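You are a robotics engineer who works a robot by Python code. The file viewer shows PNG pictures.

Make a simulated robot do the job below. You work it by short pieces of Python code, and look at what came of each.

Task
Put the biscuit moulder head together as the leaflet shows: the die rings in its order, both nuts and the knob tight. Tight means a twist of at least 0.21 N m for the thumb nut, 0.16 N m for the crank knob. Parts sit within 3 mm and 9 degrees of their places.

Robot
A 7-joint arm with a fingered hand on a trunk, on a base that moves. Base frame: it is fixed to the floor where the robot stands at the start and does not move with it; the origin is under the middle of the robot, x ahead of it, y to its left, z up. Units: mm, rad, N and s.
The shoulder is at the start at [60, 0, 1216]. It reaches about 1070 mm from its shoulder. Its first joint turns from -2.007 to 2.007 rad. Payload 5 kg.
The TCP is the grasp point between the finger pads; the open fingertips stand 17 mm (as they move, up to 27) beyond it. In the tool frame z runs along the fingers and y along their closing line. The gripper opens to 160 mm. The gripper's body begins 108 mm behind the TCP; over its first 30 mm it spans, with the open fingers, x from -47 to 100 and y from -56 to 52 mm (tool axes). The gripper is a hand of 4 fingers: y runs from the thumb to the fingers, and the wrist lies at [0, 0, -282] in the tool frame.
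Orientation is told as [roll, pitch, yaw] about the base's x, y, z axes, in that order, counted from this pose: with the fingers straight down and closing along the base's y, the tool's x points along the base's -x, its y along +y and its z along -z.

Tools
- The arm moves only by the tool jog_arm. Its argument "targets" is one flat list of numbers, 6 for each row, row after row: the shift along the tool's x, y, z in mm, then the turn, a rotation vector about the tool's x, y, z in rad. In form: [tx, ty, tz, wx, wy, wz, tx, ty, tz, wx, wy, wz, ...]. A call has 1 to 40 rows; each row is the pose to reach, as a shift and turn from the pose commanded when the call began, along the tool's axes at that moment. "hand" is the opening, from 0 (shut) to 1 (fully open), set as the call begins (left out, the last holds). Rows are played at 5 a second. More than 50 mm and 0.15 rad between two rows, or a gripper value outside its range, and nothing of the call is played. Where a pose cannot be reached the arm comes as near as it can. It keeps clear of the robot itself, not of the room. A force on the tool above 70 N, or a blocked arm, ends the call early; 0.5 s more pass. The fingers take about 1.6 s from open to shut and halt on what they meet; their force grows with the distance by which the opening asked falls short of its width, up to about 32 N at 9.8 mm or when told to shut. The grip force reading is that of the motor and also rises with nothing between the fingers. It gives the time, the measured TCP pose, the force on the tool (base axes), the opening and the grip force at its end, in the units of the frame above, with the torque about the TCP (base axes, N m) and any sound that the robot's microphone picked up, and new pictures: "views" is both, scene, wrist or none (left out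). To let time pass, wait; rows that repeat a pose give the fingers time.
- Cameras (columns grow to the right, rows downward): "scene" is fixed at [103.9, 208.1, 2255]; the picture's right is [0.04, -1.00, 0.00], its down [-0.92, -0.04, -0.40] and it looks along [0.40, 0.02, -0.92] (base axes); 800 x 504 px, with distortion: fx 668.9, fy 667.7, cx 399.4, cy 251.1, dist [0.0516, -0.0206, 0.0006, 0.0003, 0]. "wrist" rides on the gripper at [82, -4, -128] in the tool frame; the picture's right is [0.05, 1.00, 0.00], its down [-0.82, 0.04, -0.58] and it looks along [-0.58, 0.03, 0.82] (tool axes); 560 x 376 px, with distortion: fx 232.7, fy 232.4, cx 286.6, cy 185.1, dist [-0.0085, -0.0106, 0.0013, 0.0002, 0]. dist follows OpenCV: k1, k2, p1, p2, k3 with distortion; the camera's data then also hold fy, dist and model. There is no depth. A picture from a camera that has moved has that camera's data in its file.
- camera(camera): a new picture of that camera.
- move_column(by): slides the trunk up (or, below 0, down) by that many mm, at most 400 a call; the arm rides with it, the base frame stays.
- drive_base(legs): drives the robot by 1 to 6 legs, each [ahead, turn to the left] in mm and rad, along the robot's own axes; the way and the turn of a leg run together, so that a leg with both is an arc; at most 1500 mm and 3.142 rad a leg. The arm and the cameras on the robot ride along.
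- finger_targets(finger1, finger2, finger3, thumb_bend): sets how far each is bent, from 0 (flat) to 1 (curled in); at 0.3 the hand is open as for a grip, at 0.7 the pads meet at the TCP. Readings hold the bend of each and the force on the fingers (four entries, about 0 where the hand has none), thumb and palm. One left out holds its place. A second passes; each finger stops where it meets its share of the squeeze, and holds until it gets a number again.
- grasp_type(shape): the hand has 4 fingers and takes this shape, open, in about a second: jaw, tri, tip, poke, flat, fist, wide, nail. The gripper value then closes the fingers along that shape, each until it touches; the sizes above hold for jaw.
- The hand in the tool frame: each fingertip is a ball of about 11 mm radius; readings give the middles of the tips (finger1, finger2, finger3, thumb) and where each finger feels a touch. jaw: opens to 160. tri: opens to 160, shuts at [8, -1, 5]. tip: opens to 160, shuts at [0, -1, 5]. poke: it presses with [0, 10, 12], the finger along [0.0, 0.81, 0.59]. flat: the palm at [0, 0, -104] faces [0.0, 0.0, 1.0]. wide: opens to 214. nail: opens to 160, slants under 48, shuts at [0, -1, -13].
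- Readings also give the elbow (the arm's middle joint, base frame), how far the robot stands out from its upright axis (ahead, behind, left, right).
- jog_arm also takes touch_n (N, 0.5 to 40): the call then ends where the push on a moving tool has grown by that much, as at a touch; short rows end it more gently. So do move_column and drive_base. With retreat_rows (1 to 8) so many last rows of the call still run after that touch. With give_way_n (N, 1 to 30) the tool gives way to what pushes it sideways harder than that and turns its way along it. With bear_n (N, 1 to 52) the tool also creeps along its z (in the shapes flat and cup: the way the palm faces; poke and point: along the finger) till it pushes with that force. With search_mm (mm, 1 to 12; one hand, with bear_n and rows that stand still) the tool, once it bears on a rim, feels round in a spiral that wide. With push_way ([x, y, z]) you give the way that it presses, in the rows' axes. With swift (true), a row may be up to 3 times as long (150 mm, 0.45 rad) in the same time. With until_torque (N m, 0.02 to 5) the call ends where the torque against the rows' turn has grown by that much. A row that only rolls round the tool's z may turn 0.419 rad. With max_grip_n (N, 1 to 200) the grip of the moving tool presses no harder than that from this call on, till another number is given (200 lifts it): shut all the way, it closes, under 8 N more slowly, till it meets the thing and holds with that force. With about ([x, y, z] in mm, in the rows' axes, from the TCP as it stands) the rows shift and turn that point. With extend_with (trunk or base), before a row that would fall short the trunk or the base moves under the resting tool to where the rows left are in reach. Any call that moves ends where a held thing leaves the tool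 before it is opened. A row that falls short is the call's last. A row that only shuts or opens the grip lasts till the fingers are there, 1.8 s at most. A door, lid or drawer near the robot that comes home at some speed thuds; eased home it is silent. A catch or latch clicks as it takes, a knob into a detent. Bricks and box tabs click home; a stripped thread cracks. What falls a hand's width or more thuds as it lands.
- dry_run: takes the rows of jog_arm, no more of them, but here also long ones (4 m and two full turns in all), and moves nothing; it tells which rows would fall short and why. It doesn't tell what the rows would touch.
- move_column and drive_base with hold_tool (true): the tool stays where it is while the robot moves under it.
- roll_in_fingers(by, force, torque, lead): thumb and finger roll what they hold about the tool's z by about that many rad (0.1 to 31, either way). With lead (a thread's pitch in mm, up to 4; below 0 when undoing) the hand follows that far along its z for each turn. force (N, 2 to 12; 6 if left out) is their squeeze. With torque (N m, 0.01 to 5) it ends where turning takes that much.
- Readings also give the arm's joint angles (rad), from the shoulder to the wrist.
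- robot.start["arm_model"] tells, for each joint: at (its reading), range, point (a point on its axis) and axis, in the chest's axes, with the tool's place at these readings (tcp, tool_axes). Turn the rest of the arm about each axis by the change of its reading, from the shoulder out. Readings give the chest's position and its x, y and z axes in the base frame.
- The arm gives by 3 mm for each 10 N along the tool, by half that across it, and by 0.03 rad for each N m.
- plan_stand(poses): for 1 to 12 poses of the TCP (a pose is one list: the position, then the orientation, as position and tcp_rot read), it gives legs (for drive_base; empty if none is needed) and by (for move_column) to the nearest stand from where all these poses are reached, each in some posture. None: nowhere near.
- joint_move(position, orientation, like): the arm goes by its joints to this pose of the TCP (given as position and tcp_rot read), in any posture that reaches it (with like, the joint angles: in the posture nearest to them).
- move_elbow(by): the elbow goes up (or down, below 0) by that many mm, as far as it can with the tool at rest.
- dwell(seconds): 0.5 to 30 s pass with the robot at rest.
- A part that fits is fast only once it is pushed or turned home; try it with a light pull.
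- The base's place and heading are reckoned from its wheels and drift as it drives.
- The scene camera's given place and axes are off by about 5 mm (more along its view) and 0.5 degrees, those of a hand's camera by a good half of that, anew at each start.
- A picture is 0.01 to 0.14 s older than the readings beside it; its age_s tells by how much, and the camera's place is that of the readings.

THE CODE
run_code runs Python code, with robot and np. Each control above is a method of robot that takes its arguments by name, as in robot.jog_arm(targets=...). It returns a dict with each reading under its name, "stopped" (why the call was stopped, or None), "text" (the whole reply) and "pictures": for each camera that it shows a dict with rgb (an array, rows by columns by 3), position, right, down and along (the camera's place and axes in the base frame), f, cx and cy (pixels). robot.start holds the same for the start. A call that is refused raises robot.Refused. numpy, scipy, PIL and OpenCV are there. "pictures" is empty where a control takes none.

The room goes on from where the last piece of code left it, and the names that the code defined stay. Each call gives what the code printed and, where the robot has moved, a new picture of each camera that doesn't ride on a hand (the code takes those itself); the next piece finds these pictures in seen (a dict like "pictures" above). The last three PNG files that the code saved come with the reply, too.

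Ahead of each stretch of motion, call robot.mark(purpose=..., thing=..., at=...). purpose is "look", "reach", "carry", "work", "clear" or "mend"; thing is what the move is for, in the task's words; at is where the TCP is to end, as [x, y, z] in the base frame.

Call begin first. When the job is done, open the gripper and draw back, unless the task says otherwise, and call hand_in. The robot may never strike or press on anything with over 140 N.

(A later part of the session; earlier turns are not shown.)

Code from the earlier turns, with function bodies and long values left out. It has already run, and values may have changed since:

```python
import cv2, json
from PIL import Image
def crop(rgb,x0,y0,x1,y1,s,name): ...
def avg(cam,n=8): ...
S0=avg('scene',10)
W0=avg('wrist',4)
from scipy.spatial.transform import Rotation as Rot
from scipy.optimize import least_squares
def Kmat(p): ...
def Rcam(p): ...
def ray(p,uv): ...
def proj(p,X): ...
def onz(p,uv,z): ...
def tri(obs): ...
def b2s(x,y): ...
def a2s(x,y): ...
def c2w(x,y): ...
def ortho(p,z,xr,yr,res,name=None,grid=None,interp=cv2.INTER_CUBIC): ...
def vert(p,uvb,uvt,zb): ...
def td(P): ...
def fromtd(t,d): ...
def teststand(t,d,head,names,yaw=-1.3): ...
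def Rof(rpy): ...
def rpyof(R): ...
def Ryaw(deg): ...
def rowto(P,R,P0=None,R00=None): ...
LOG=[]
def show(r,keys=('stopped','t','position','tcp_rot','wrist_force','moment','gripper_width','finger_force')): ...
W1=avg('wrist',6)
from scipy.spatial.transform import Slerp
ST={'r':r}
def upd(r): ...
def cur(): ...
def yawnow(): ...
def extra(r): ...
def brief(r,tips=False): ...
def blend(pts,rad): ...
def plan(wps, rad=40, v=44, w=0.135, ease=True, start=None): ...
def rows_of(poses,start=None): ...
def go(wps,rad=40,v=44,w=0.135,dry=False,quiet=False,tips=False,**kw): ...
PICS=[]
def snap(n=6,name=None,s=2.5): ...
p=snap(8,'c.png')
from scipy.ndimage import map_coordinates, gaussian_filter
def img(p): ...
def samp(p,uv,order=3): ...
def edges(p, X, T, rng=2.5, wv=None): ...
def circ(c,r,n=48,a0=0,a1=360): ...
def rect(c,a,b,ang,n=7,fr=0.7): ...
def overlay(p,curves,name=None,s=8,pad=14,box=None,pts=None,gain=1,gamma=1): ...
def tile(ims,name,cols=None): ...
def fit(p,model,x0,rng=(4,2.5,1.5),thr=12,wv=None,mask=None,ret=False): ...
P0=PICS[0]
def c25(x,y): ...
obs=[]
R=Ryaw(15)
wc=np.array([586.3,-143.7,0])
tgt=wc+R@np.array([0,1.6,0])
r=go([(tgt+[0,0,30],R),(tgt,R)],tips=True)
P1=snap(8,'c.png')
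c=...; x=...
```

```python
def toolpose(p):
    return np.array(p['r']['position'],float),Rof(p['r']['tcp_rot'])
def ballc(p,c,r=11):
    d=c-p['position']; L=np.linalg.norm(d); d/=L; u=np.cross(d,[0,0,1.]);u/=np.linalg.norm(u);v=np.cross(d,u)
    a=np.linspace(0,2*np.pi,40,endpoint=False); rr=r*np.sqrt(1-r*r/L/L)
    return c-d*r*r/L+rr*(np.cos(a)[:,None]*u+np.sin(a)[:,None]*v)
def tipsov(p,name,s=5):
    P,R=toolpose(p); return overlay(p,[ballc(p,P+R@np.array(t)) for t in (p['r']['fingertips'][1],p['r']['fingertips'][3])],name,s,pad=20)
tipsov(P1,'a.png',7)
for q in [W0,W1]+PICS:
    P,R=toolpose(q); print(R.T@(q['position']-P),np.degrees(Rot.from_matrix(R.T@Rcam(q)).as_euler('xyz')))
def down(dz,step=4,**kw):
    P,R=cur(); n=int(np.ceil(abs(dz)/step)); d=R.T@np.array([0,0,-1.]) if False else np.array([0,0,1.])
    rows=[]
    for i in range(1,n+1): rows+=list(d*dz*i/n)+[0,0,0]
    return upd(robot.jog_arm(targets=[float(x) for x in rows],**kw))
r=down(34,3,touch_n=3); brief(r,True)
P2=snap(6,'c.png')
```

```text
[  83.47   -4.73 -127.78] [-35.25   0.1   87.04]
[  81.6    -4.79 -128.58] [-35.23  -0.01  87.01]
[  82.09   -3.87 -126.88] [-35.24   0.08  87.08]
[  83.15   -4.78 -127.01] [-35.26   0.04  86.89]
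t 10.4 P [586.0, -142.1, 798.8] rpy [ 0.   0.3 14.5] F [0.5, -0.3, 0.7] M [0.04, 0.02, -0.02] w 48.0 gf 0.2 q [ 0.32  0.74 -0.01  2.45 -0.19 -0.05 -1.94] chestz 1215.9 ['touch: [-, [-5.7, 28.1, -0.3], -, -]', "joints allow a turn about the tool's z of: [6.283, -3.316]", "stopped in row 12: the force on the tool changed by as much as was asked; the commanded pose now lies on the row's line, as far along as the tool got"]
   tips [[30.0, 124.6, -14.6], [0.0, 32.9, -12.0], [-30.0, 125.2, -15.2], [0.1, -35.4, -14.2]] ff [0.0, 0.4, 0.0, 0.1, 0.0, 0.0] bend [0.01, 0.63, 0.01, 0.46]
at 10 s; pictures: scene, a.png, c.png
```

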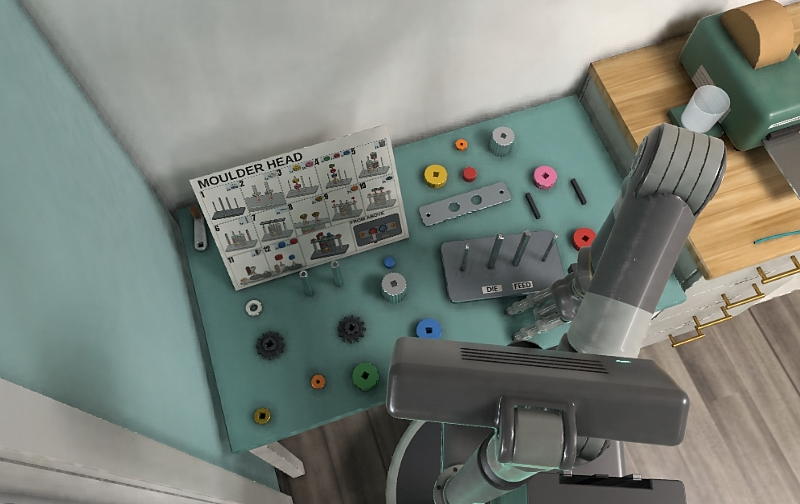

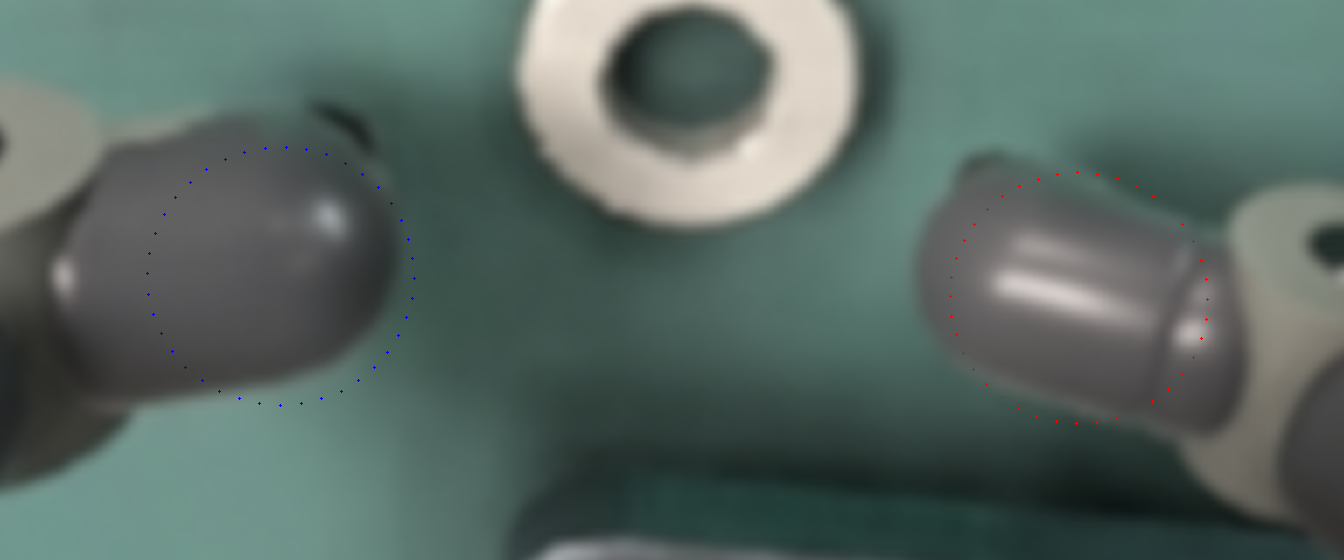

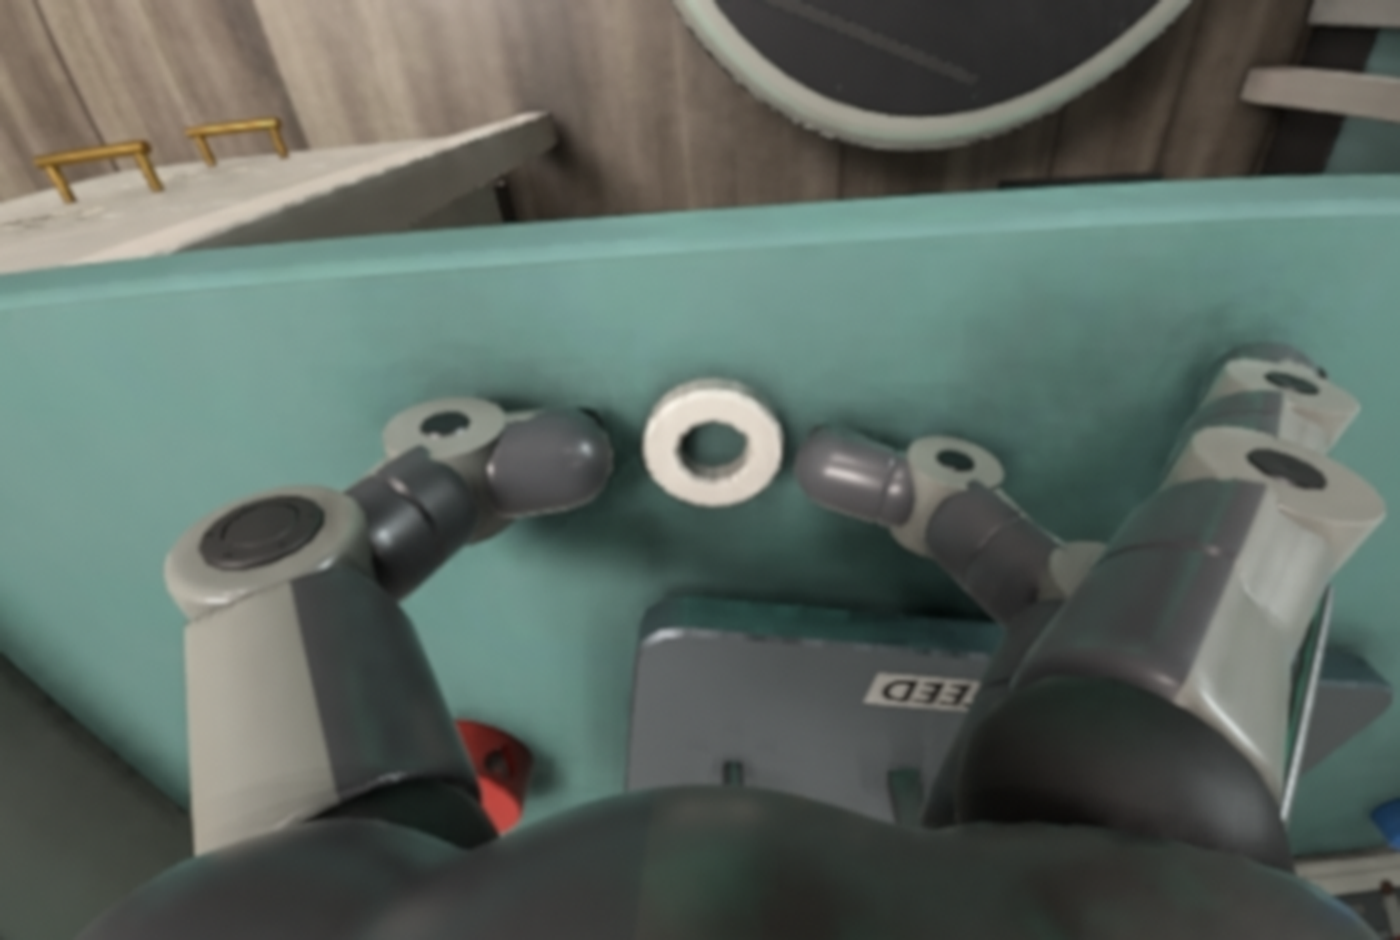

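```python
r=upd(robot.jog_arm(targets=[0.]*6*6,hand=0,max_grip_n=5,bear_n=3)); brief(r,True)
P3=snap(6,'a.png')
robot.mark(purpose='carry',thing='washer',at=[708,-31,890])
r=down(-32,8); brief(r,True)
P4=snap(6,'c.png')
```

```text
t 12.8 P [585.1, -140.7, 801.1] rpy [ 1.1  0.1 14.6] F [-0.8, 2.3, 5.9] M [0.57, 0.14, 0.05] w 28.5 gf 4.9 q [ 0.35  0.73  0.01  2.45 -0.2  -0.04 -1.94] chestz 1215.9 ['mean force: [-0.22, 2.69, 5.95]', 'touch: [[29.4, 112.1, 3.1], [1.4, 16.7, -3.6], [-30.0, 114.8, 2.9], [-0.9, -19.3, -3.8]]', "joints allow a turn about the tool's z of: [6.283, -3.316]"]
   tips [[29.7, 112.5, -5.0], [0.0, 22.8, -12.2], [-29.6, 113.9, -5.6], [0.2, -28.2, -13.6]] ff [2.6, 3.0, 2.2, 0.0, 2.9, 0.0] bend [0.12, 0.69, 0.11, 0.52]
t 14.1 P [585.6, -141.0, 832.1] rpy [ 0.1  0.3 14.6] F [-0.2, -0.5, 0.0] M [-0.04, -0.04, 0.0] w 26.5 gf 5.0 q [ 0.34  0.63  0.01  2.49 -0.22  0.04 -1.95] chestz 1215.9 ['touch: [-, [0.6, 16.9, -3.2], -, [-0.3, -19.0, -2.8]]', "joints allow a turn about the tool's z of: [6.283, -2.094]"]
   tips [[30.1, 99.4, 2.3], [0.6, 21.8, -10.0], [-29.7, 104.3, -0.1], [0.2, -28.2, -13.6]] ff [0.0, 4.0, 0.0, 0.0, 3.9, 0.0] bend [0.23, 0.69, 0.2, 0.53]
at 14 s; pictures: scene, a.png, c.png
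```

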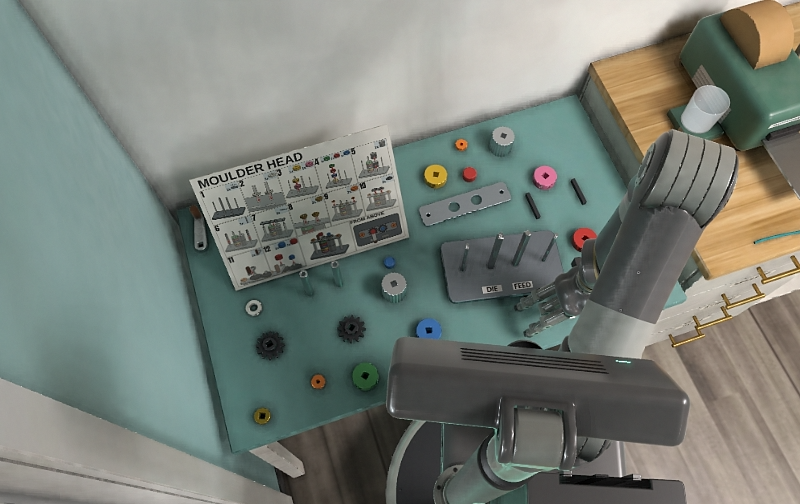

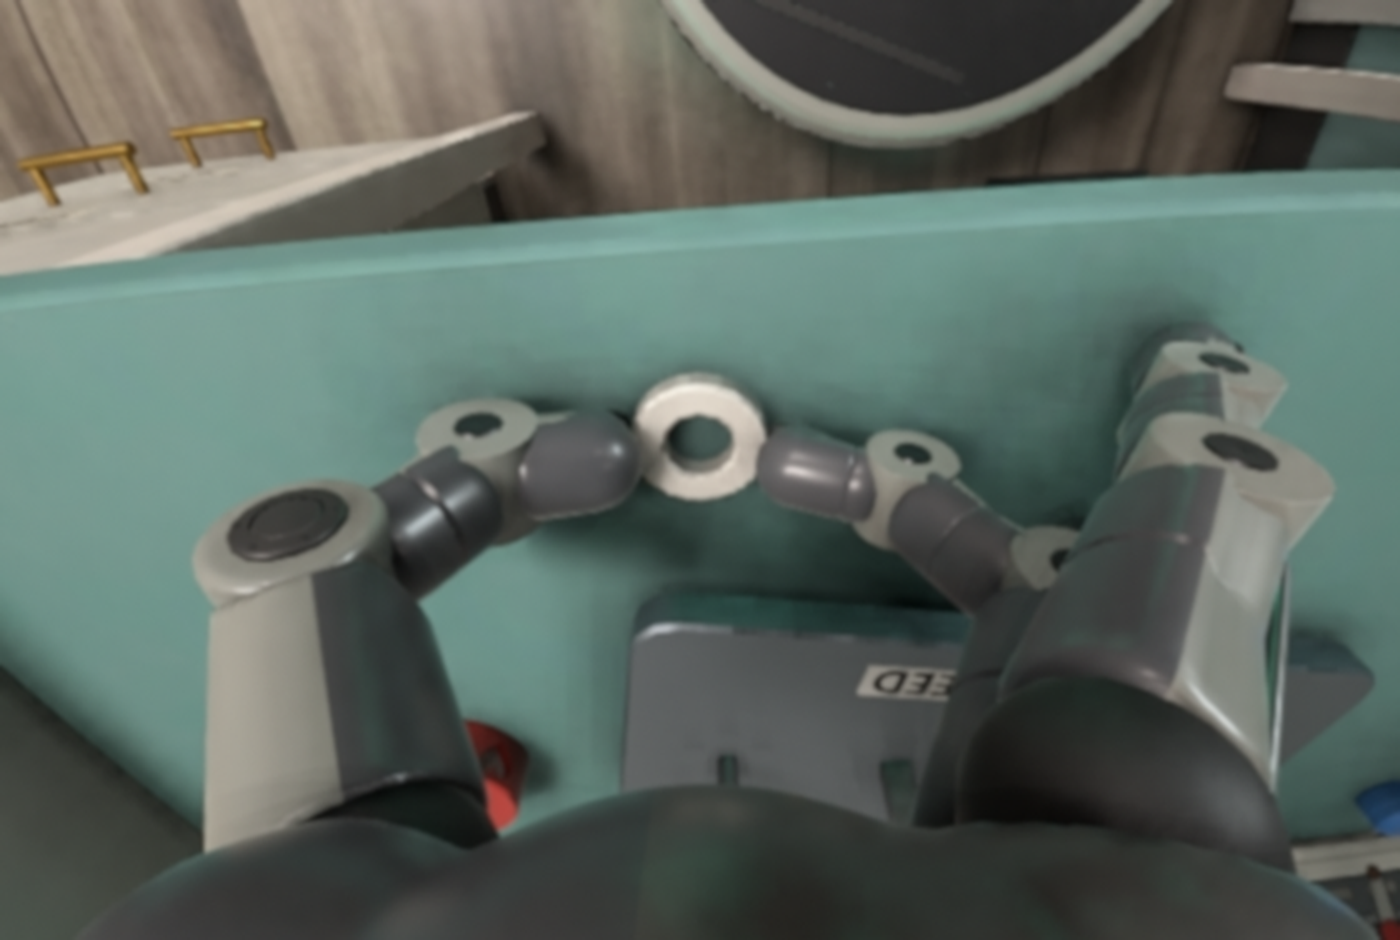

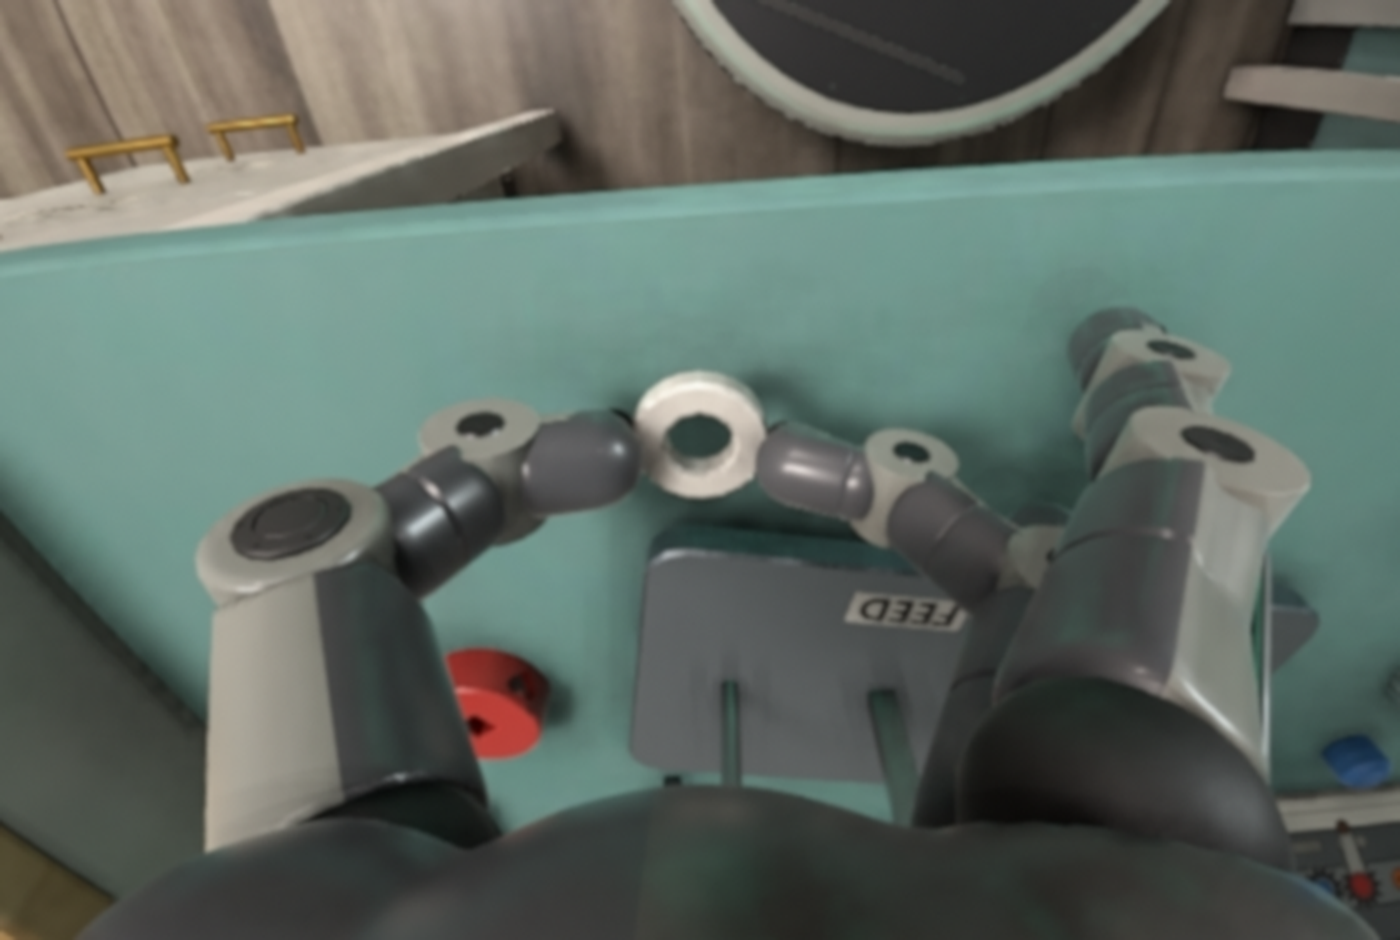

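```python
RA=Ryaw(-80.3)
r=go([((586,-141,990),Ryaw(-20)),((640,-90,1050),Ryaw(-55)),((703,-31.5,1050),RA)],rad=60,tips=True)
P5=snap(10,'c.png')
overlay(P5,[],'a.png',7,box=[210,0,370,210])
```

```text
t 17.3 P [700.2, -33.0, 1049.8] rpy [ -0.1  -0.2 -80.1] F [-0.1, 0.3, -0.3] M [0.0, 0.0, 0.03] w 26.5 gf 4.6 q [ 0.04  0.18  0.07  2.21 -0.26  0.88 -0.36] chestz 1215.9 ['touch: [-, [1.3, 16.1, -1.7], -, [-1.4, -19.0, -1.2]]', "joints allow a turn about the tool's z of: [3.491, -2.793]"]
   tips [[30.1, 99.4, 2.3], [0.6, 21.8, -10.0], [-29.6, 100.6, 2.0], [0.2, -28.2, -13.6]] ff [0.0, 3.6, 0.1, 0.0, 3.6, 0.1] bend [0.23, 0.69, 0.23, 0.53]
at 17 s; pictures: scene, c.png, a.png
```

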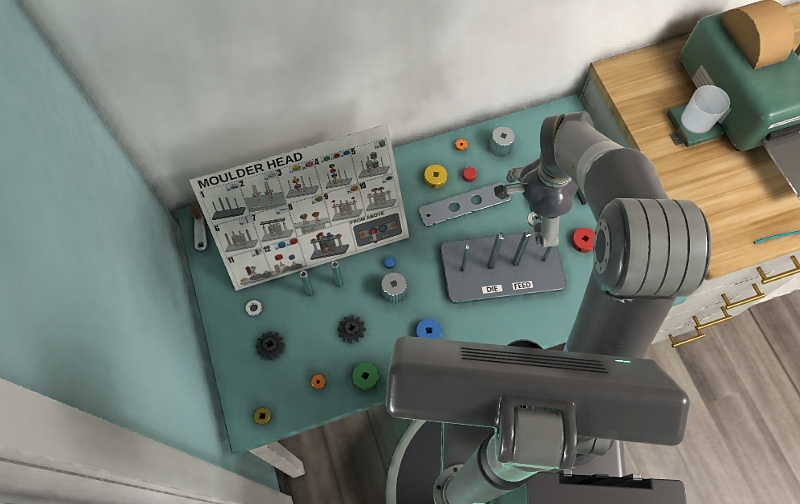

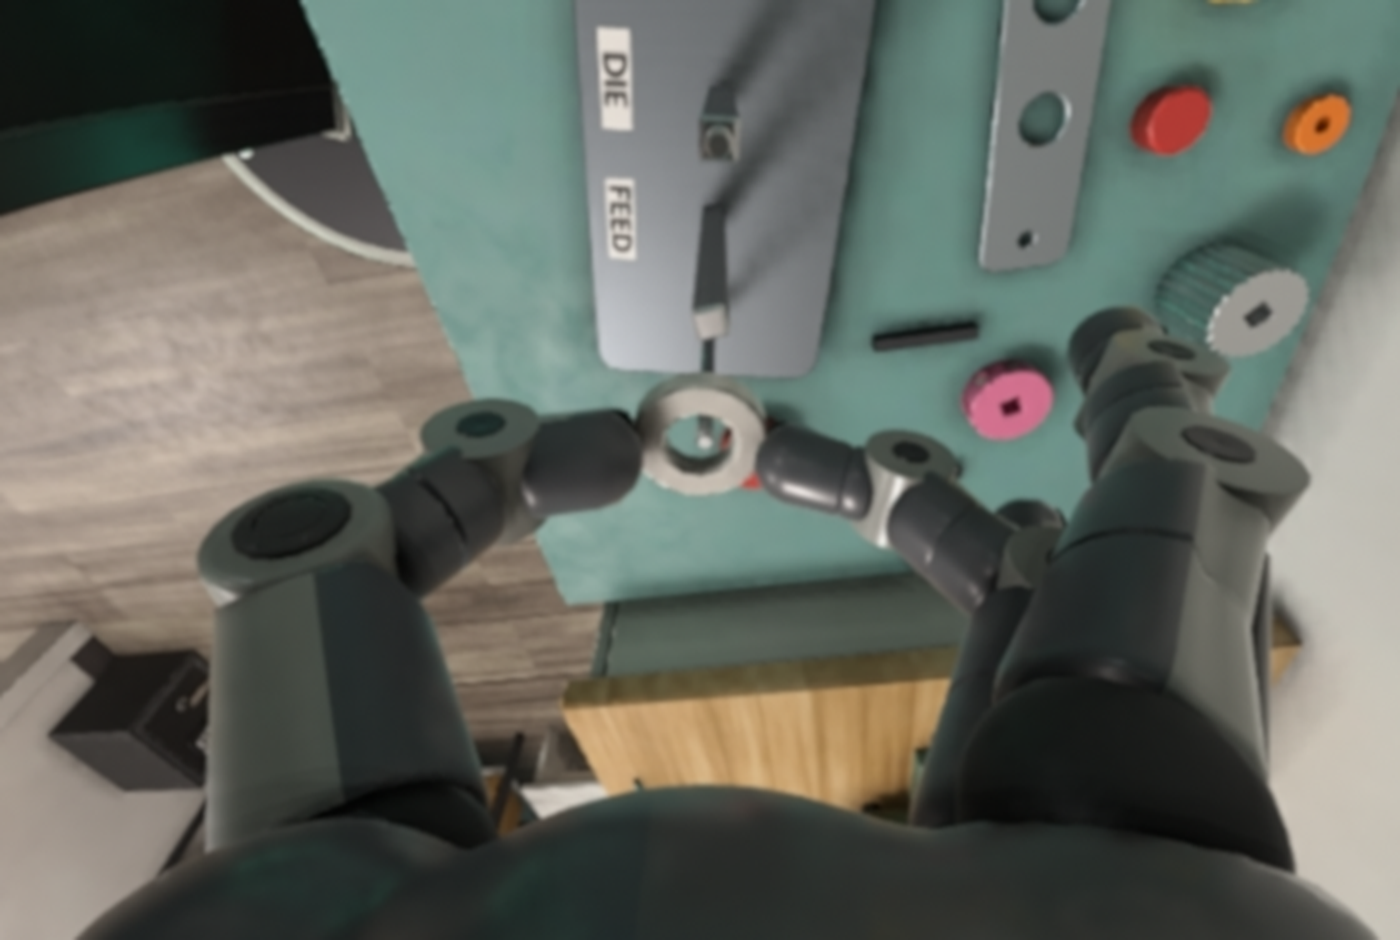

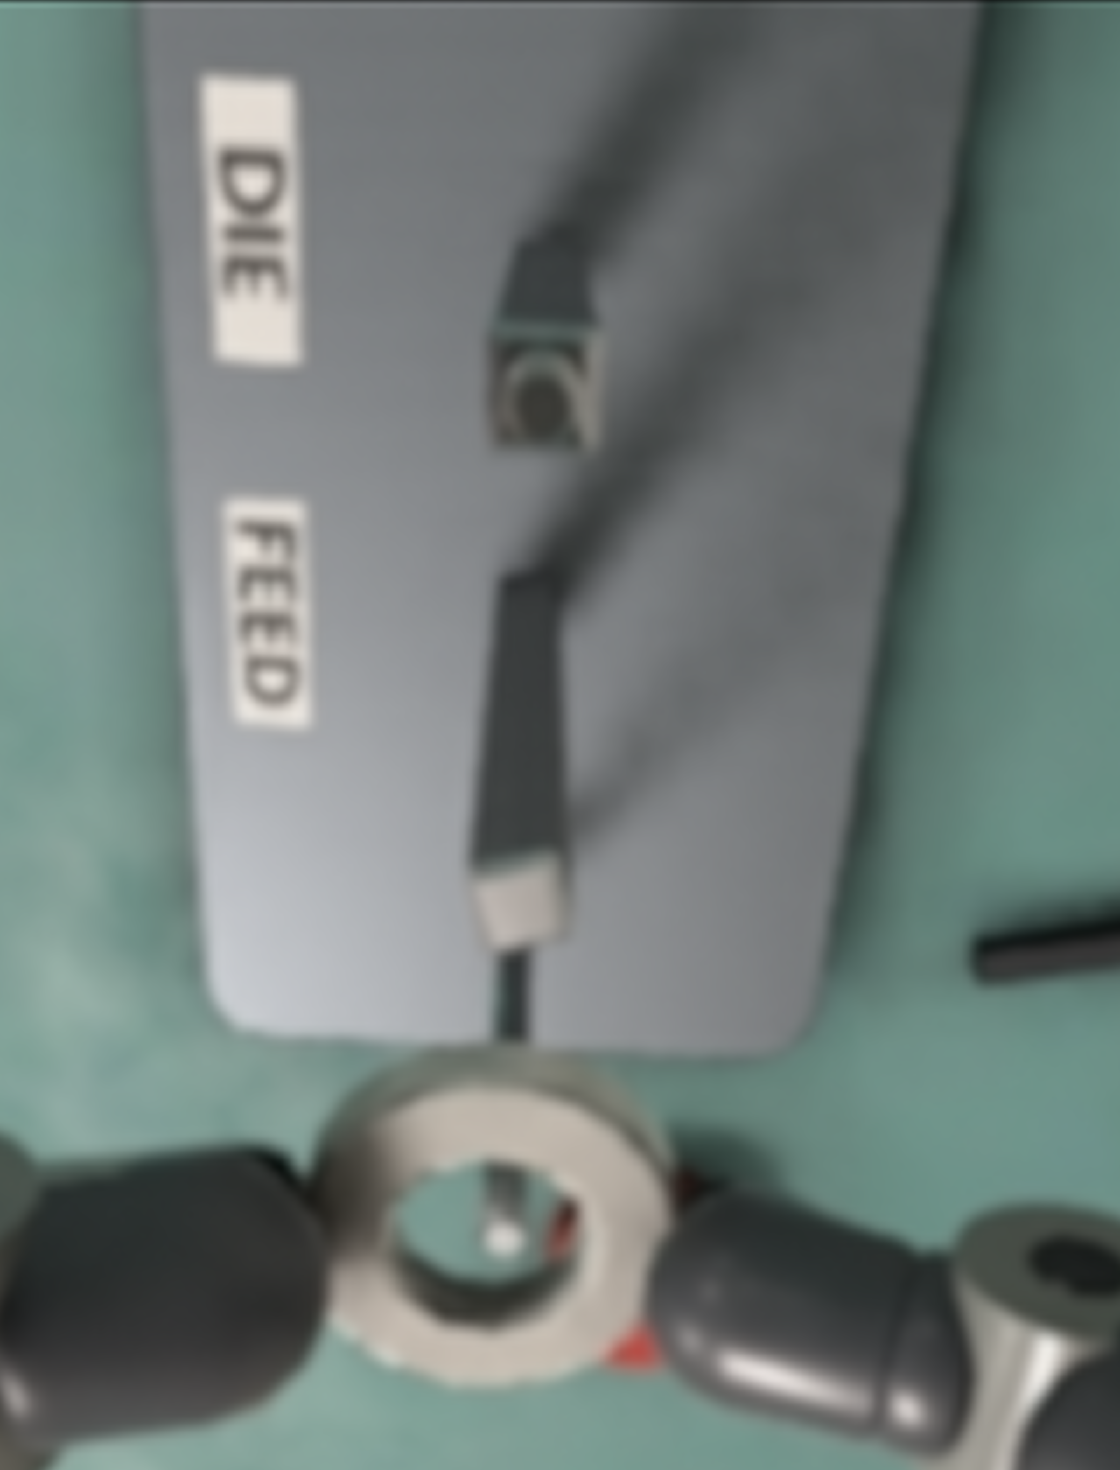

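```python
CAMT=np.array([82.,-4,-128]); CAMR=Rot.from_euler('xyz',[-35.245,0.05,87.0],degrees=True).as_matrix()
def intool(p):
    q=dict(p); q['position']=CAMT.copy(); q['right'],q['down'],q['along']=CAMR.T; return q
def tcirc(y,r,dz=0,n=48):
    X,T=circ([0,0,dz],r,n); R=Rot.from_rotvec([np.radians(y[3]),np.radians(y[4]),0]); return np.array(y[:3])+R.apply(X),R.apply(T)
def washer(y):
    a,b=tcirc(y,18),tcirc(y,9.25); return np.vstack([a[0],b[0]]),np.vstack([a[1],b[1]])
ims=[]
for q,x0 in ((P2,[0,0,-5,0,0]),(P3,[0,-3,-3,0,0]),(P4,[0,-3,-3,0,-8]),(P5,[0,-3,-3,0,-12])):
    t=intool(q); x,res,n=fit(t,washer,x0,rng=(2,1.5,1.5,1.2)); print(x,res,n)
    ims.append(overlay(t,[washer(x)[0],tcirc(x,18,4)[0],tcirc(x,9.25,4)[0]],None,9,box=[245,140,320,210]))
tile(ims,'a.png',2)
```

```text
[-2.04 -0.64 -3.36  0.58 -0.06] 0.1995404091244714 93
[-3.46 -4.42  1.45  0.36 -2.46] 0.19218358717500617 83
[-4.25 -4.37  3.41 -0.12 -2.84] 0.207812863805921 75
[  1.53  -3.9   -4.38  -5.14 -12.8 ] 0.3579292599368298 34
at 17 s; pictures: a.png
```

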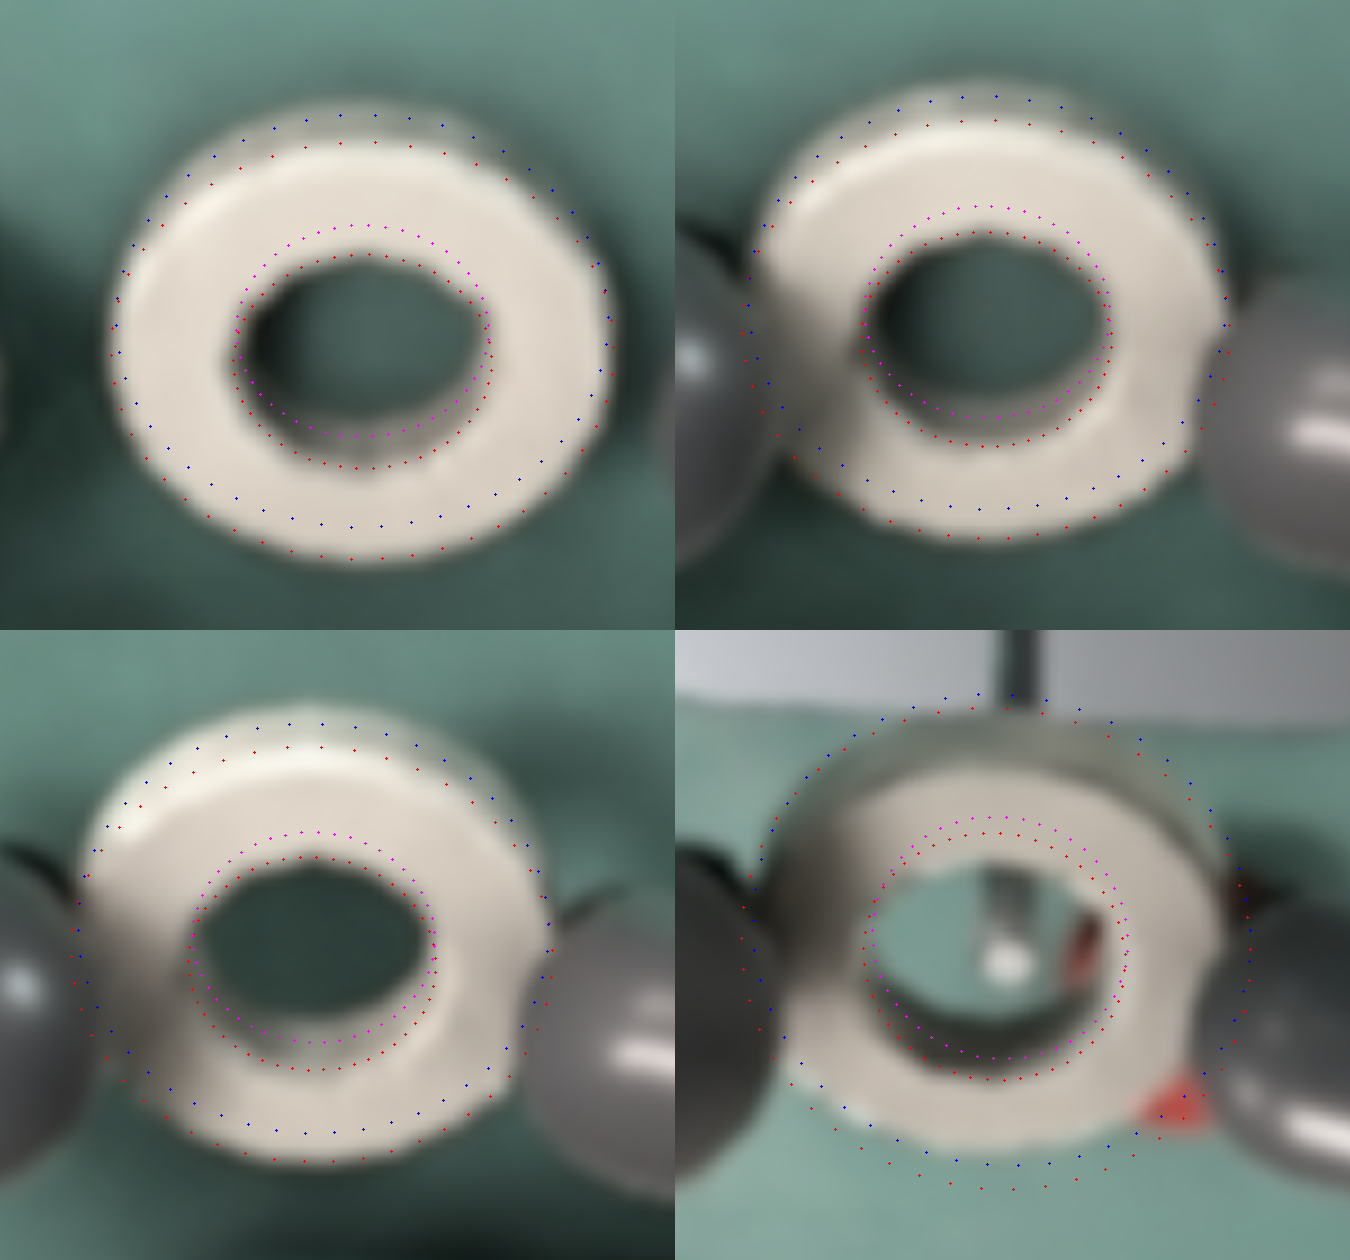

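```python
def washer_m(y,th=6):
    A=[tcirc(y,18),tcirc(y,9.25),tcirc(y,18,th),tcirc(y,9.25,th)]
    a=np.arange(48)*7.5
    ms=[(np.abs(np.sin(np.radians(a)))<0.85),np.ones(48,bool),(np.cos(np.radians(a))>0.5),(np.cos(np.radians(a))<-0.6)]
    return np.vstack([x[0][m] for x,m in zip(A,ms)]),np.vstack([x[1][m] for x,m in zip(A,ms)])
ims=[]
for q,x0 in ((P2,[-2,-.6,-4,0,0]),(P3,[-2,-4,-1,0,0]),(P4,[-2,-4,0,0,0]),(P5,[-2,-4,0,0,0])):
    t=intool(q); x,res,n=fit(t,washer_m,x0,rng=(1.5,1.5,1.2),thr=8); print(x,res,n)
    ims.append(overlay(t,[washer_m(x)[0]],None,9,box=[245,140,320,210]))
tile(ims,'a.png',2)
OBS={}   # name -> list of (pic,uv)
def addobs(k,p,uv): 
    OBS.setdefault(k,[]); OBS[k]=[o for o in OBS[k] if o[0] is not p]+[(p,np.array(uv,float))]
ims=[]
def lab(k,p,uv,z=813):
    c=onz(p,uv,z); m=lambda y:rect([y[0],y[1],z],y[2],y[3],y[4],fr=.8)
    x,res,n=fit(p,m,[c[0],c[1],17,44,9.7],rng=(2,1.5,1.2)); print(k,x,res,n); addobs(k,p,proj(p,[x[0],x[1],z])); ims.append(overlay(p,[m(x)[0]],None,5,pad=8))
def disc(k,p,uv,z,r,rng=(2,1.5,1.2),mask=None):
    c=onz(p,uv,z); m=lambda y:circ([y[0],y[1],z],y[2])
    x,res,n=fit(p,m,[c[0],c[1],r],rng=rng,mask=mask); print(k,x,res,n); addobs(k,p,proj(p,[x[0],x[1],z])); ims.append(overlay(p,[m(x)[0]],None,5,pad=8)); return x
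lab('lDIE',S0,b2s(510,945));lab('lFEED',S0,b2s(663,928))
lab('lDIE',W1,c25(1270,128));lab('lFEED',W1,c25(1158,138))
lab('lDIE',P0,c25(1088,413));lab('lFEED',P1,c25(914,626));lab('lFEED',P4,c25(909,611))
lab('lDIE',P5,c25(615,79));lab('lFEED',P5,c25(620,219))
for q,uv in ((S0,b2s(880,1074)),(P0,c25(731,272)),(P1,c25(713,396)),(P2,c25(713,448))): disc('wR',q,uv,805,18)
for q,uv in ((S0,b2s(977,692)),(W1,c25(881,314)),(P0,c25(617,600))): disc('red',q,uv,820,28)
for q,uv in ((S0,b2s(777,379)),(W1,c25(936,498)),(P0,c25(744,755)),(P5,c25(1010,406))): disc('pink',q,uv,820,28)
for q,uv in ((S0,b2s(568,177)),(P5,c25(1258,314))): disc('roll2',q,uv,853,27)
for q,uv in ((S0,b2s(358,220)),(P5,c25(1322,124))): disc('nutR',q,uv,810,15)
for q,uv in ((S0,b2s(399,366)),(P5,c25(1178,121))): disc('knob',q,uv,818,17)
tile(ims,'b.png',6)
```

```text
[-2.43 -0.55 -2.77  0.51 -0.38] 0.1875395960844219 101
[-2.4  -4.39 -0.16  0.76 -0.7 ] 0.1868243452745068 99
[-1.53 -4.34 -0.79  0.4   1.2 ] 0.2314204030835872 97
[-2.3  -4.58  0.26  0.49  3.33] 0.24539219002885213 78
lDIE [645.84  20.41  16.83  45.4   10.39] 0.1202857313102679 26
lFEED [658.18 -51.45  16.63  41.84  12.47] 0.10659169736930932 25
lDIE [638.26  24.56  17.5   46.54   9.95] 0.08302463657272333 28
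lFEED [650.53 -44.83  17.72  46.57   9.65] 0.018082614593848682 28
lDIE [637.88  23.07  17.26  46.     9.62] 0.053250612018847385 28
lFEED [649.65 -47.61  17.09  45.4    9.17] 0.033509512055303 27
lFEED [649.3  -47.    14.2   45.48  10.35] 0.11888181123518399 20
lDIE [632.15  23.76  17.13  45.45   9.86] 0.08168971562116524 28
lFEED [643.92 -45.39  12.63  45.55  13.22] 0.16332235504840367 24
wR [ 593.53 -146.65   17.64] 0.1023954384044056 48
wR [ 585.78 -143.72   17.73] 0.10337491919156941 48
wR [ 585.48 -144.95   17.48] 0.10323822908113017 47
wR [ 587.39 -142.71   17.68] 0.10870097163541328 48
red [ 780.25 -198.66   27.67] 0.11615699417259391 48
red [ 771.87 -195.91   27.95] 0.18284709750115458 44
red [ 766.45 -194.57   27.09] 0.1051118698311527 46
pink [ 946.33 -112.1    27.86] 0.10166704534039366 48
pink [ 935.19 -110.8    27.98] 0.1591924316395999 42
pink [ 929.15 -110.51   27.4 ] 0.10118199601378489 48
pink [ 929.03 -106.6    27.97] 0.19073122607977813 48
roll2 [1035.32   -6.56   27.21] 0.19776402735033696 48
roll2 [1017.83   -2.85   27.33] 0.2098009696820633 48
nutR [1035.26   93.12   14.48] 0.09987210585636419 48
nutR [1019.1    96.36   14.98] 0.09581878155783369 48
knob [947.12  72.44  15.85] 0.20564004910860656 48
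knob [930.9   75.29  16.14] 0.194048190284827 47
at 17 s; pictures: a.png
```

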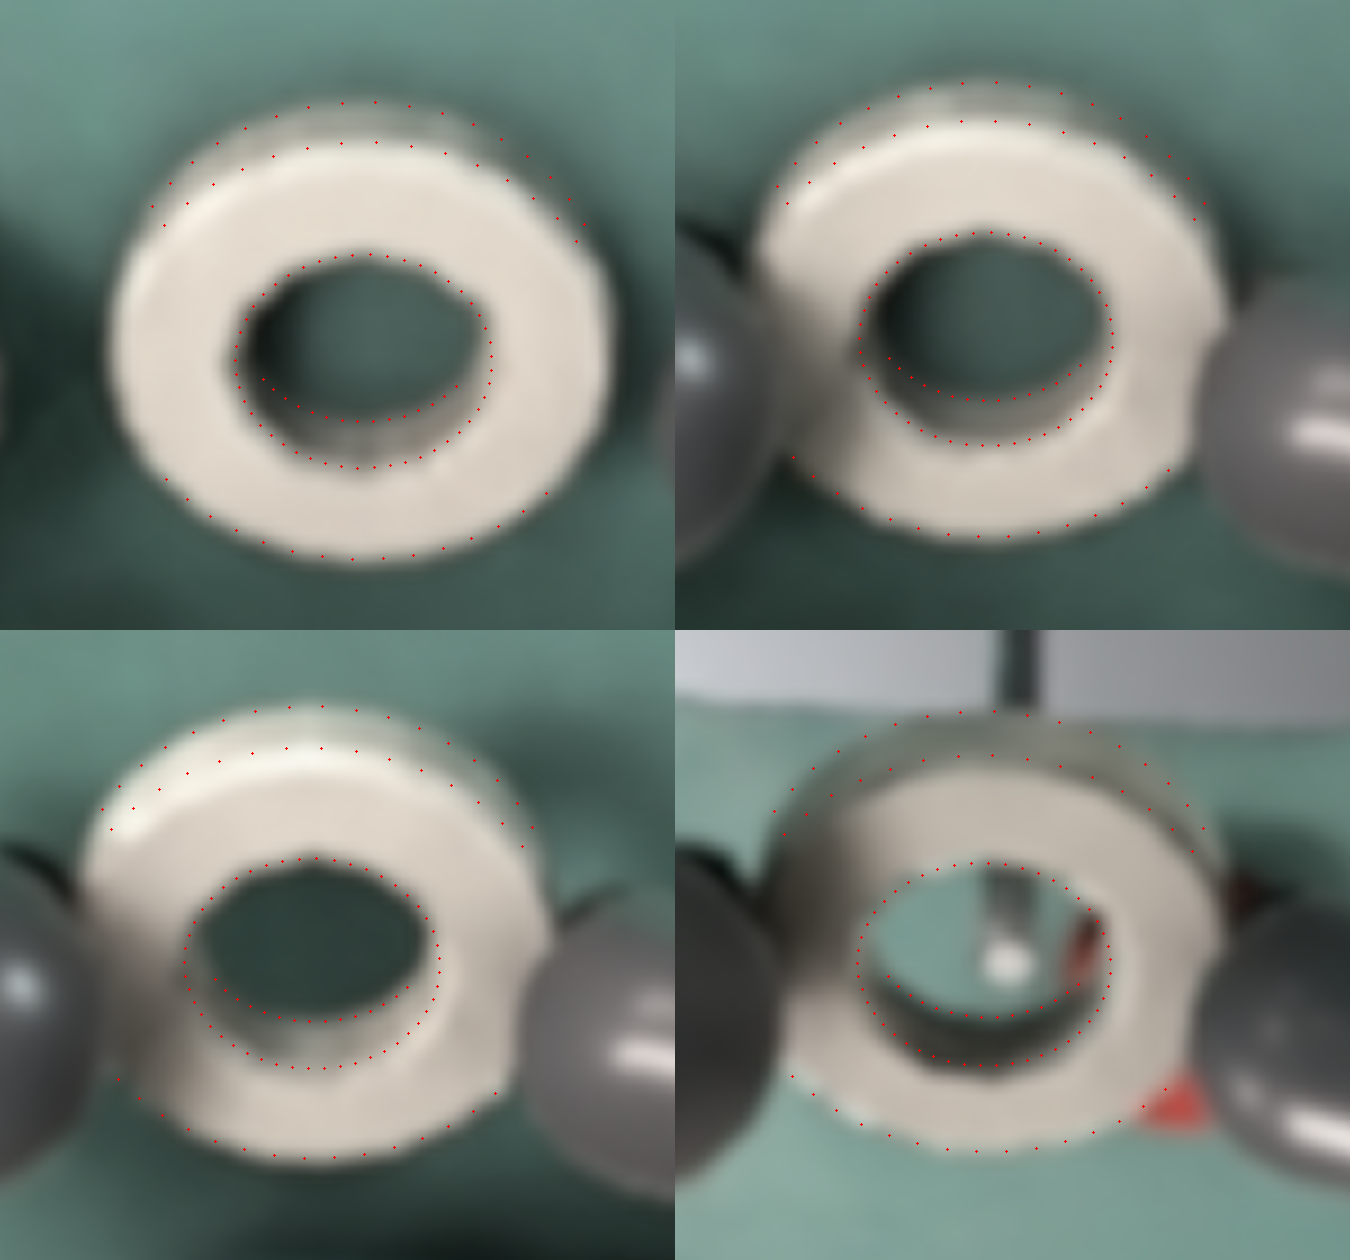

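```python
def edges(p,X,T,rng=2.5,wv=None):
    # wv None: colour gradient size; wv vector: signed, positive where the inside (left of T seen from above) has more of wv
    uv=proj(p,X); t=proj(p,X+T*0.1)-uv; t/=np.linalg.norm(t,axis=1)[:,None]; n=np.c_[-t[:,1],t[:,0]]
    s=np.arange(-rng-.5,rng+.51,0.1)
    pr=sum(samp(p,uv[:,None]+n[:,None]*s[None,:,None]+t[:,None]*o) for o in(-.5,0,.5))/3
    g=pr[:,10:]-pr[:,:-10]; g=np.linalg.norm(g,axis=2) if wv is None else -(g@np.array(wv,float))
    sm=s[5:-5]; k=g.argmax(1); ok=(k>0)&(k<len(sm)-1)
    H,W_=p['rgb'].shape[:2]; ok&=(uv[:,0]>2)&(uv[:,0]<W_-3)&(uv[:,1]>2)&(uv[:,1]<H-3)
    return uv+n*sm[k][:,None],n,g.max(1)*ok
BR=[.577,.577,.577]
ims=[]
def lab(k,p,uv,z=813):
    c=onz(p,uv,z); m=lambda y:rect([y[0],y[1],z],y[2],y[3],y[4],fr=.8)
    x,res,n=fit(p,m,[c[0],c[1],17.5,46,9.7],rng=(2,1.2,1),wv=BR); print(k,x,res,n); addobs(k,p,proj(p,[x[0],x[1],z])); ims.append(overlay(p,[m(x)[0]],None,5,pad=8))
lab('lDIE',S0,b2s(510,945));lab('lFEED',S0,b2s(663,926))
lab('lFEED',P4,c25(909,611));lab('lFEED',P5,c25(620,219))
OBS['lFEED']=[o for o in OBS['lFEED'] if o[0] is not P4]
def a7(x,y): return np.array([210+(x+.5)/7-.5,(y+.5)/7-.5])
def b8(x,y): return np.array([400+(x+.5)/8-.5,60+(y+.5)/8-.5])
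def s10(x,y): return np.array([440+(x+.5)/10-.5,220+(y+.5)/10-.5])
addobs('feedtop',P5,a7(522,908)); addobs('feedtop',W1,b8(1150,560)); addobs('feedtop',S0,s10(876,130))
addobs('postRtop',P5,a7(504,1238)); addobs('postRtop',W1,b8(567,540)); addobs('postRtop',S0,s10(1164,147))
def corr(p,cal,dv=np.zeros(6)):
    q=dict(p)
    if p['f']>500:
        R=Rcam(p)@Rot.from_rotvec(cal[9:12]/1000).as_matrix(); q['position']=p['position']+cal[6:9]
    else:
        Rc=Rcam(p); Rt=Rc@CAMR.T
        R=Rot.from_rotvec(dv[3:]/1000).as_matrix()@Rc@Rot.from_rotvec(cal[3:6]/1000).as_matrix()
        tcp=p['position']-Rt@CAMT
        q['position']=p['position']+Rt@cal[:3]+dv[:3]
    q['right'],q['down'],q['along']=R.T; return q
def BA(extra=None,sp=0.6,sr=1.0,verbose=True):
    names=[k for k in OBS if len(OBS[k])>1]; views=[]
    for k in names:
        for p,_ in OBS[k]:
            if p['f']<500 and not any(p is v for v in views): views.append(p)
    X0=np.array([tri(OBS[k])[0] for k in names]); nv=len(views)
    byview={}
    for j,k in enumerate(names):
        for p,uv in OBS[k]: byview.setdefault(id(p),[p,[],[]]); byview[id(p)][1].append(j); byview[id(p)][2].append(uv)
    vi={id(v):i for i,v in enumerate(views)}
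    def f(x,det=False):
        cal=x[:12]; dv=x[12:12+6*nv].reshape(-1,6); X=x[12+6*nv:].reshape(-1,3); out=[];D={}
        for key,(p,js,uvs) in byview.items():
            q=corr(p,cal,dv[vi[key]]) if key in vi else corr(p,cal)
            e=proj(q,X[js])-np.array(uvs); out.append(e.ravel()/0.25)
            if det:
                for j,ee in zip(js,e): D.setdefault(names[j],[]).append(np.round(ee,1).tolist())
        out+=[cal[:3]/3,cal[3:6]/5,cal[6:9]/8,cal[9:12]/10,(dv[:,:3]/sp).ravel(),(dv[:,3:]/sr).ravel()]
        if extra: out.append(extra(cal,dict(zip(names,X))))
        return D if det else np.concatenate(out)
    s=least_squares(f,np.r_[np.zeros(12+6*nv),X0.ravel()],loss='soft_l1',f_scale=1.5)
    x=s.x; cov=np.linalg.inv(s.jac.T@s.jac); sd=np.sqrt(np.diag(cov))
    X=dict(zip(names,x[12+6*nv:].reshape(-1,3)))
    if verbose:
        print('cal',x[:12],'sd',sd[:12],'cost',s.cost); print('dv rms',np.sqrt((x[12:12+6*nv].reshape(-1,6)**2).mean(0)))
        D=f(x,True)
        for k in names: print(k,X[k],D[k])
    return x[:12],X,{id(v):x[12+6*i:18+6*i] for i,v in enumerate(views)}
CAL,XP,DV=BA()
tile(ims,'b2.png',4)
```

```text
lDIE [646.03  20.34  17.16  45.29  10.45] 0.10752531344985045 28
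lFEED [658.59 -49.52  17.94  45.47  10.65] 0.10030901869844154 28
lFEED [650.67 -46.76  17.29  45.52   9.57] 0.09537429564692054 25
lFEED [644.12 -45.28  17.47  45.36   9.29] 0.08995250508993646 28
cal [ 2.23  3.26 -0.57 -0.72  1.11 -3.54 -1.15 -5.22 -3.98 -4.87 -6.64 -1.42] sd [1.14 1.21 2.92 2.8  2.82 2.85 4.6  4.97 5.19 2.98 3.07 3.84] cost 9.439586625319267
dv rms [0.39 0.66 0.32 0.25 0.24 0.14]
lDIE [634.93  26.01 814.14] [[-0.0, 0.0], [0.0, 0.0], [-0.1, -0.0], [-0.0, 0.0]]
lFEED [647.29 -43.02 814.03] [[-0.0, -0.0], [0.1, 0.1], [-0.1, 0.1], [-0.0, 0.0]]
wR [ 583.93 -140.52  804.93] [[-0.0, -0.0], [0.1, -0.1], [0.1, 0.1], [-0.0, -0.1]]
red [ 770.8  -191.74  815.65] [[-0.1, -0.1], [-0.0, 0.1], [-0.2, 0.0]]
pink [ 935.37 -105.14  816.34] [[0.0, 0.0], [0.0, -0.1], [0.0, 0.1], [0.0, 0.0]]
roll2 [1021.81    0.7   852.34] [[-0.0, 0.0], [-0.0, -0.0]]
nutR [1020.37   99.89  811.55] [[-0.0, -0.0], [0.0, -0.0]]
knob [934.93  78.8  816.28] [[0.0, 0.0], [-0.0, 0.0]]
feedtop [700.52 -27.94 981.02] [[-0.0, 0.2], [-0.0, -0.0], [0.0, 0.3]]
postRtop [712.04 -93.06 956.83] [[0.0, -0.2], [0.1, -0.0], [0.1, -0.3]]
at 17 s; pictures: b2.png
```

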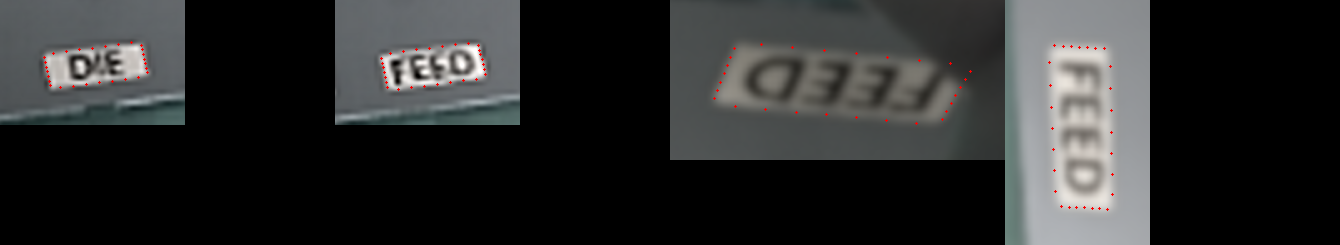

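```python
def cp(p): return corr(p,CAL,DV.get(id(p),np.zeros(6)))
def intool(p):
    q=dict(p); q['position']=CAMT+CAL[:3]; q['right'],q['down'],q['along']=(CAMR@Rot.from_rotvec(CAL[3:6]/1000).as_matrix()).T; return q
def handpose(p):
    q=cp(p); t=intool(p); R=Rcam(q)@Rcam(t).T; return q['position']-R@t['position'],R
# track the commanded orientation
c=Ryaw(np.degrees(0.0054))
c=c@Rof(LOG[0]['tcp_rot']).T@Ryaw(0); c=c@Rof(LOG[1]['tcp_rot']).T@Ryaw(15); c=c@Rof(LOG[-2]['tcp_rot']).T@RA
ST['cR']=c; print(np.degrees(rpyof(c)))
def cur():
    return np.array(ST.get('P',ST['r']['position']),float),ST['cR']
def upd(r):
    ST['r']=r; ST.pop('P',None); LOG.append({k:v for k,v in r.items() if k not in('pictures',)}); LOG[-1]['cR']=ST['cR']
    return r
def go(wps,rad=40,v=44,w=0.135,dry=False,quiet=False,tips=False,frm=None,tail=0,**kw):
    if frm is not None: ST['P']=np.array(frm,float)
    poses=plan(wps,rad,v,w); poses+=[poses[-1]]*tail; rows=rows_of(poses)
    assert len(poses)<=40,len(poses)
    d=robot.dry_run(targets=rows)
    if dry or 'every row is in reach' not in d['text']:
        print(len(poses),'rows',d['text'])
        if dry: return d
        if 'extend_with' not in kw: raise Exception('not in reach')
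    r=robot.jog_arm(targets=rows,**kw)
    old=ST['cR']; ST['cR']=poses[-1][1]
    if r['stopped'] and Rot.from_matrix(old.T@poses[-1][1]).magnitude()>0.01:
        if Rot.from_matrix(Rof(r['tcp_rot']).T@poses[-1][1]).magnitude()>0.03: ST['cR']=Rof(r['tcp_rot']); print('cR resynced')
    upd(r)
    if not quiet: brief(r,tips)
    return r
t=intool(P5); xw,res,n=fit(t,washer_m,[0,-1.3,0,0,3],rng=(1.5,1.5,1.2),thr=8); print(xw,res,n)
print(handpose(P5)[0],P5['r']['position'])
FEED=XP['feedtop'].copy()
off=np.array([xw[0],xw[1],0])
tgt=FEED-RA@off; tgt[2]=FEED[2]+6+11
r=go([(tgt,RA)],frm=handpose(P5)[0],tips=True); print(tgt)
P6=snap(10,'c.png')
overlay(cp(P6),[rect(FEED,12,12,25,fr=1)[0]],'a.png',7,box=[210,0,370,210])
```

```text
[  0.18  -0.07 -80.12]
[-0.29 -1.27 -0.31 -0.18  3.65] 0.25624858291585695 85
[ 700.15  -33.49 1049.2 ] [700.2, -33.0, 1049.8]
t 18.3 P [702.9, -26.3, 999.2] rpy [ -0.1  -0.2 -80. ] F [0.6, 0.2, -0.4] M [0.0, -0.04, -0.01] w 26.5 gf 5.5 q [ 0.03  0.28  0.07  2.23 -0.23  0.73 -0.29] chestz 1215.9 ['touch: [-, [1.0, 16.4, -1.9], -, [-1.2, -18.4, -2.0]]', "joints allow a turn about the tool's z of: [5.236, -3.316]"]
   tips [[30.1, 99.4, 2.3], [0.6, 21.8, -10.0], [-29.6, 100.6, 2.0], [0.2, -28.2, -13.6]] ff [0.1, 3.7, 0.0, 0.0, 3.6, 0.0] bend [0.23, 0.69, 0.23, 0.53]
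[701.71 -27.44 998.02]
at 18 s; pictures: scene, c.png, a.png
```

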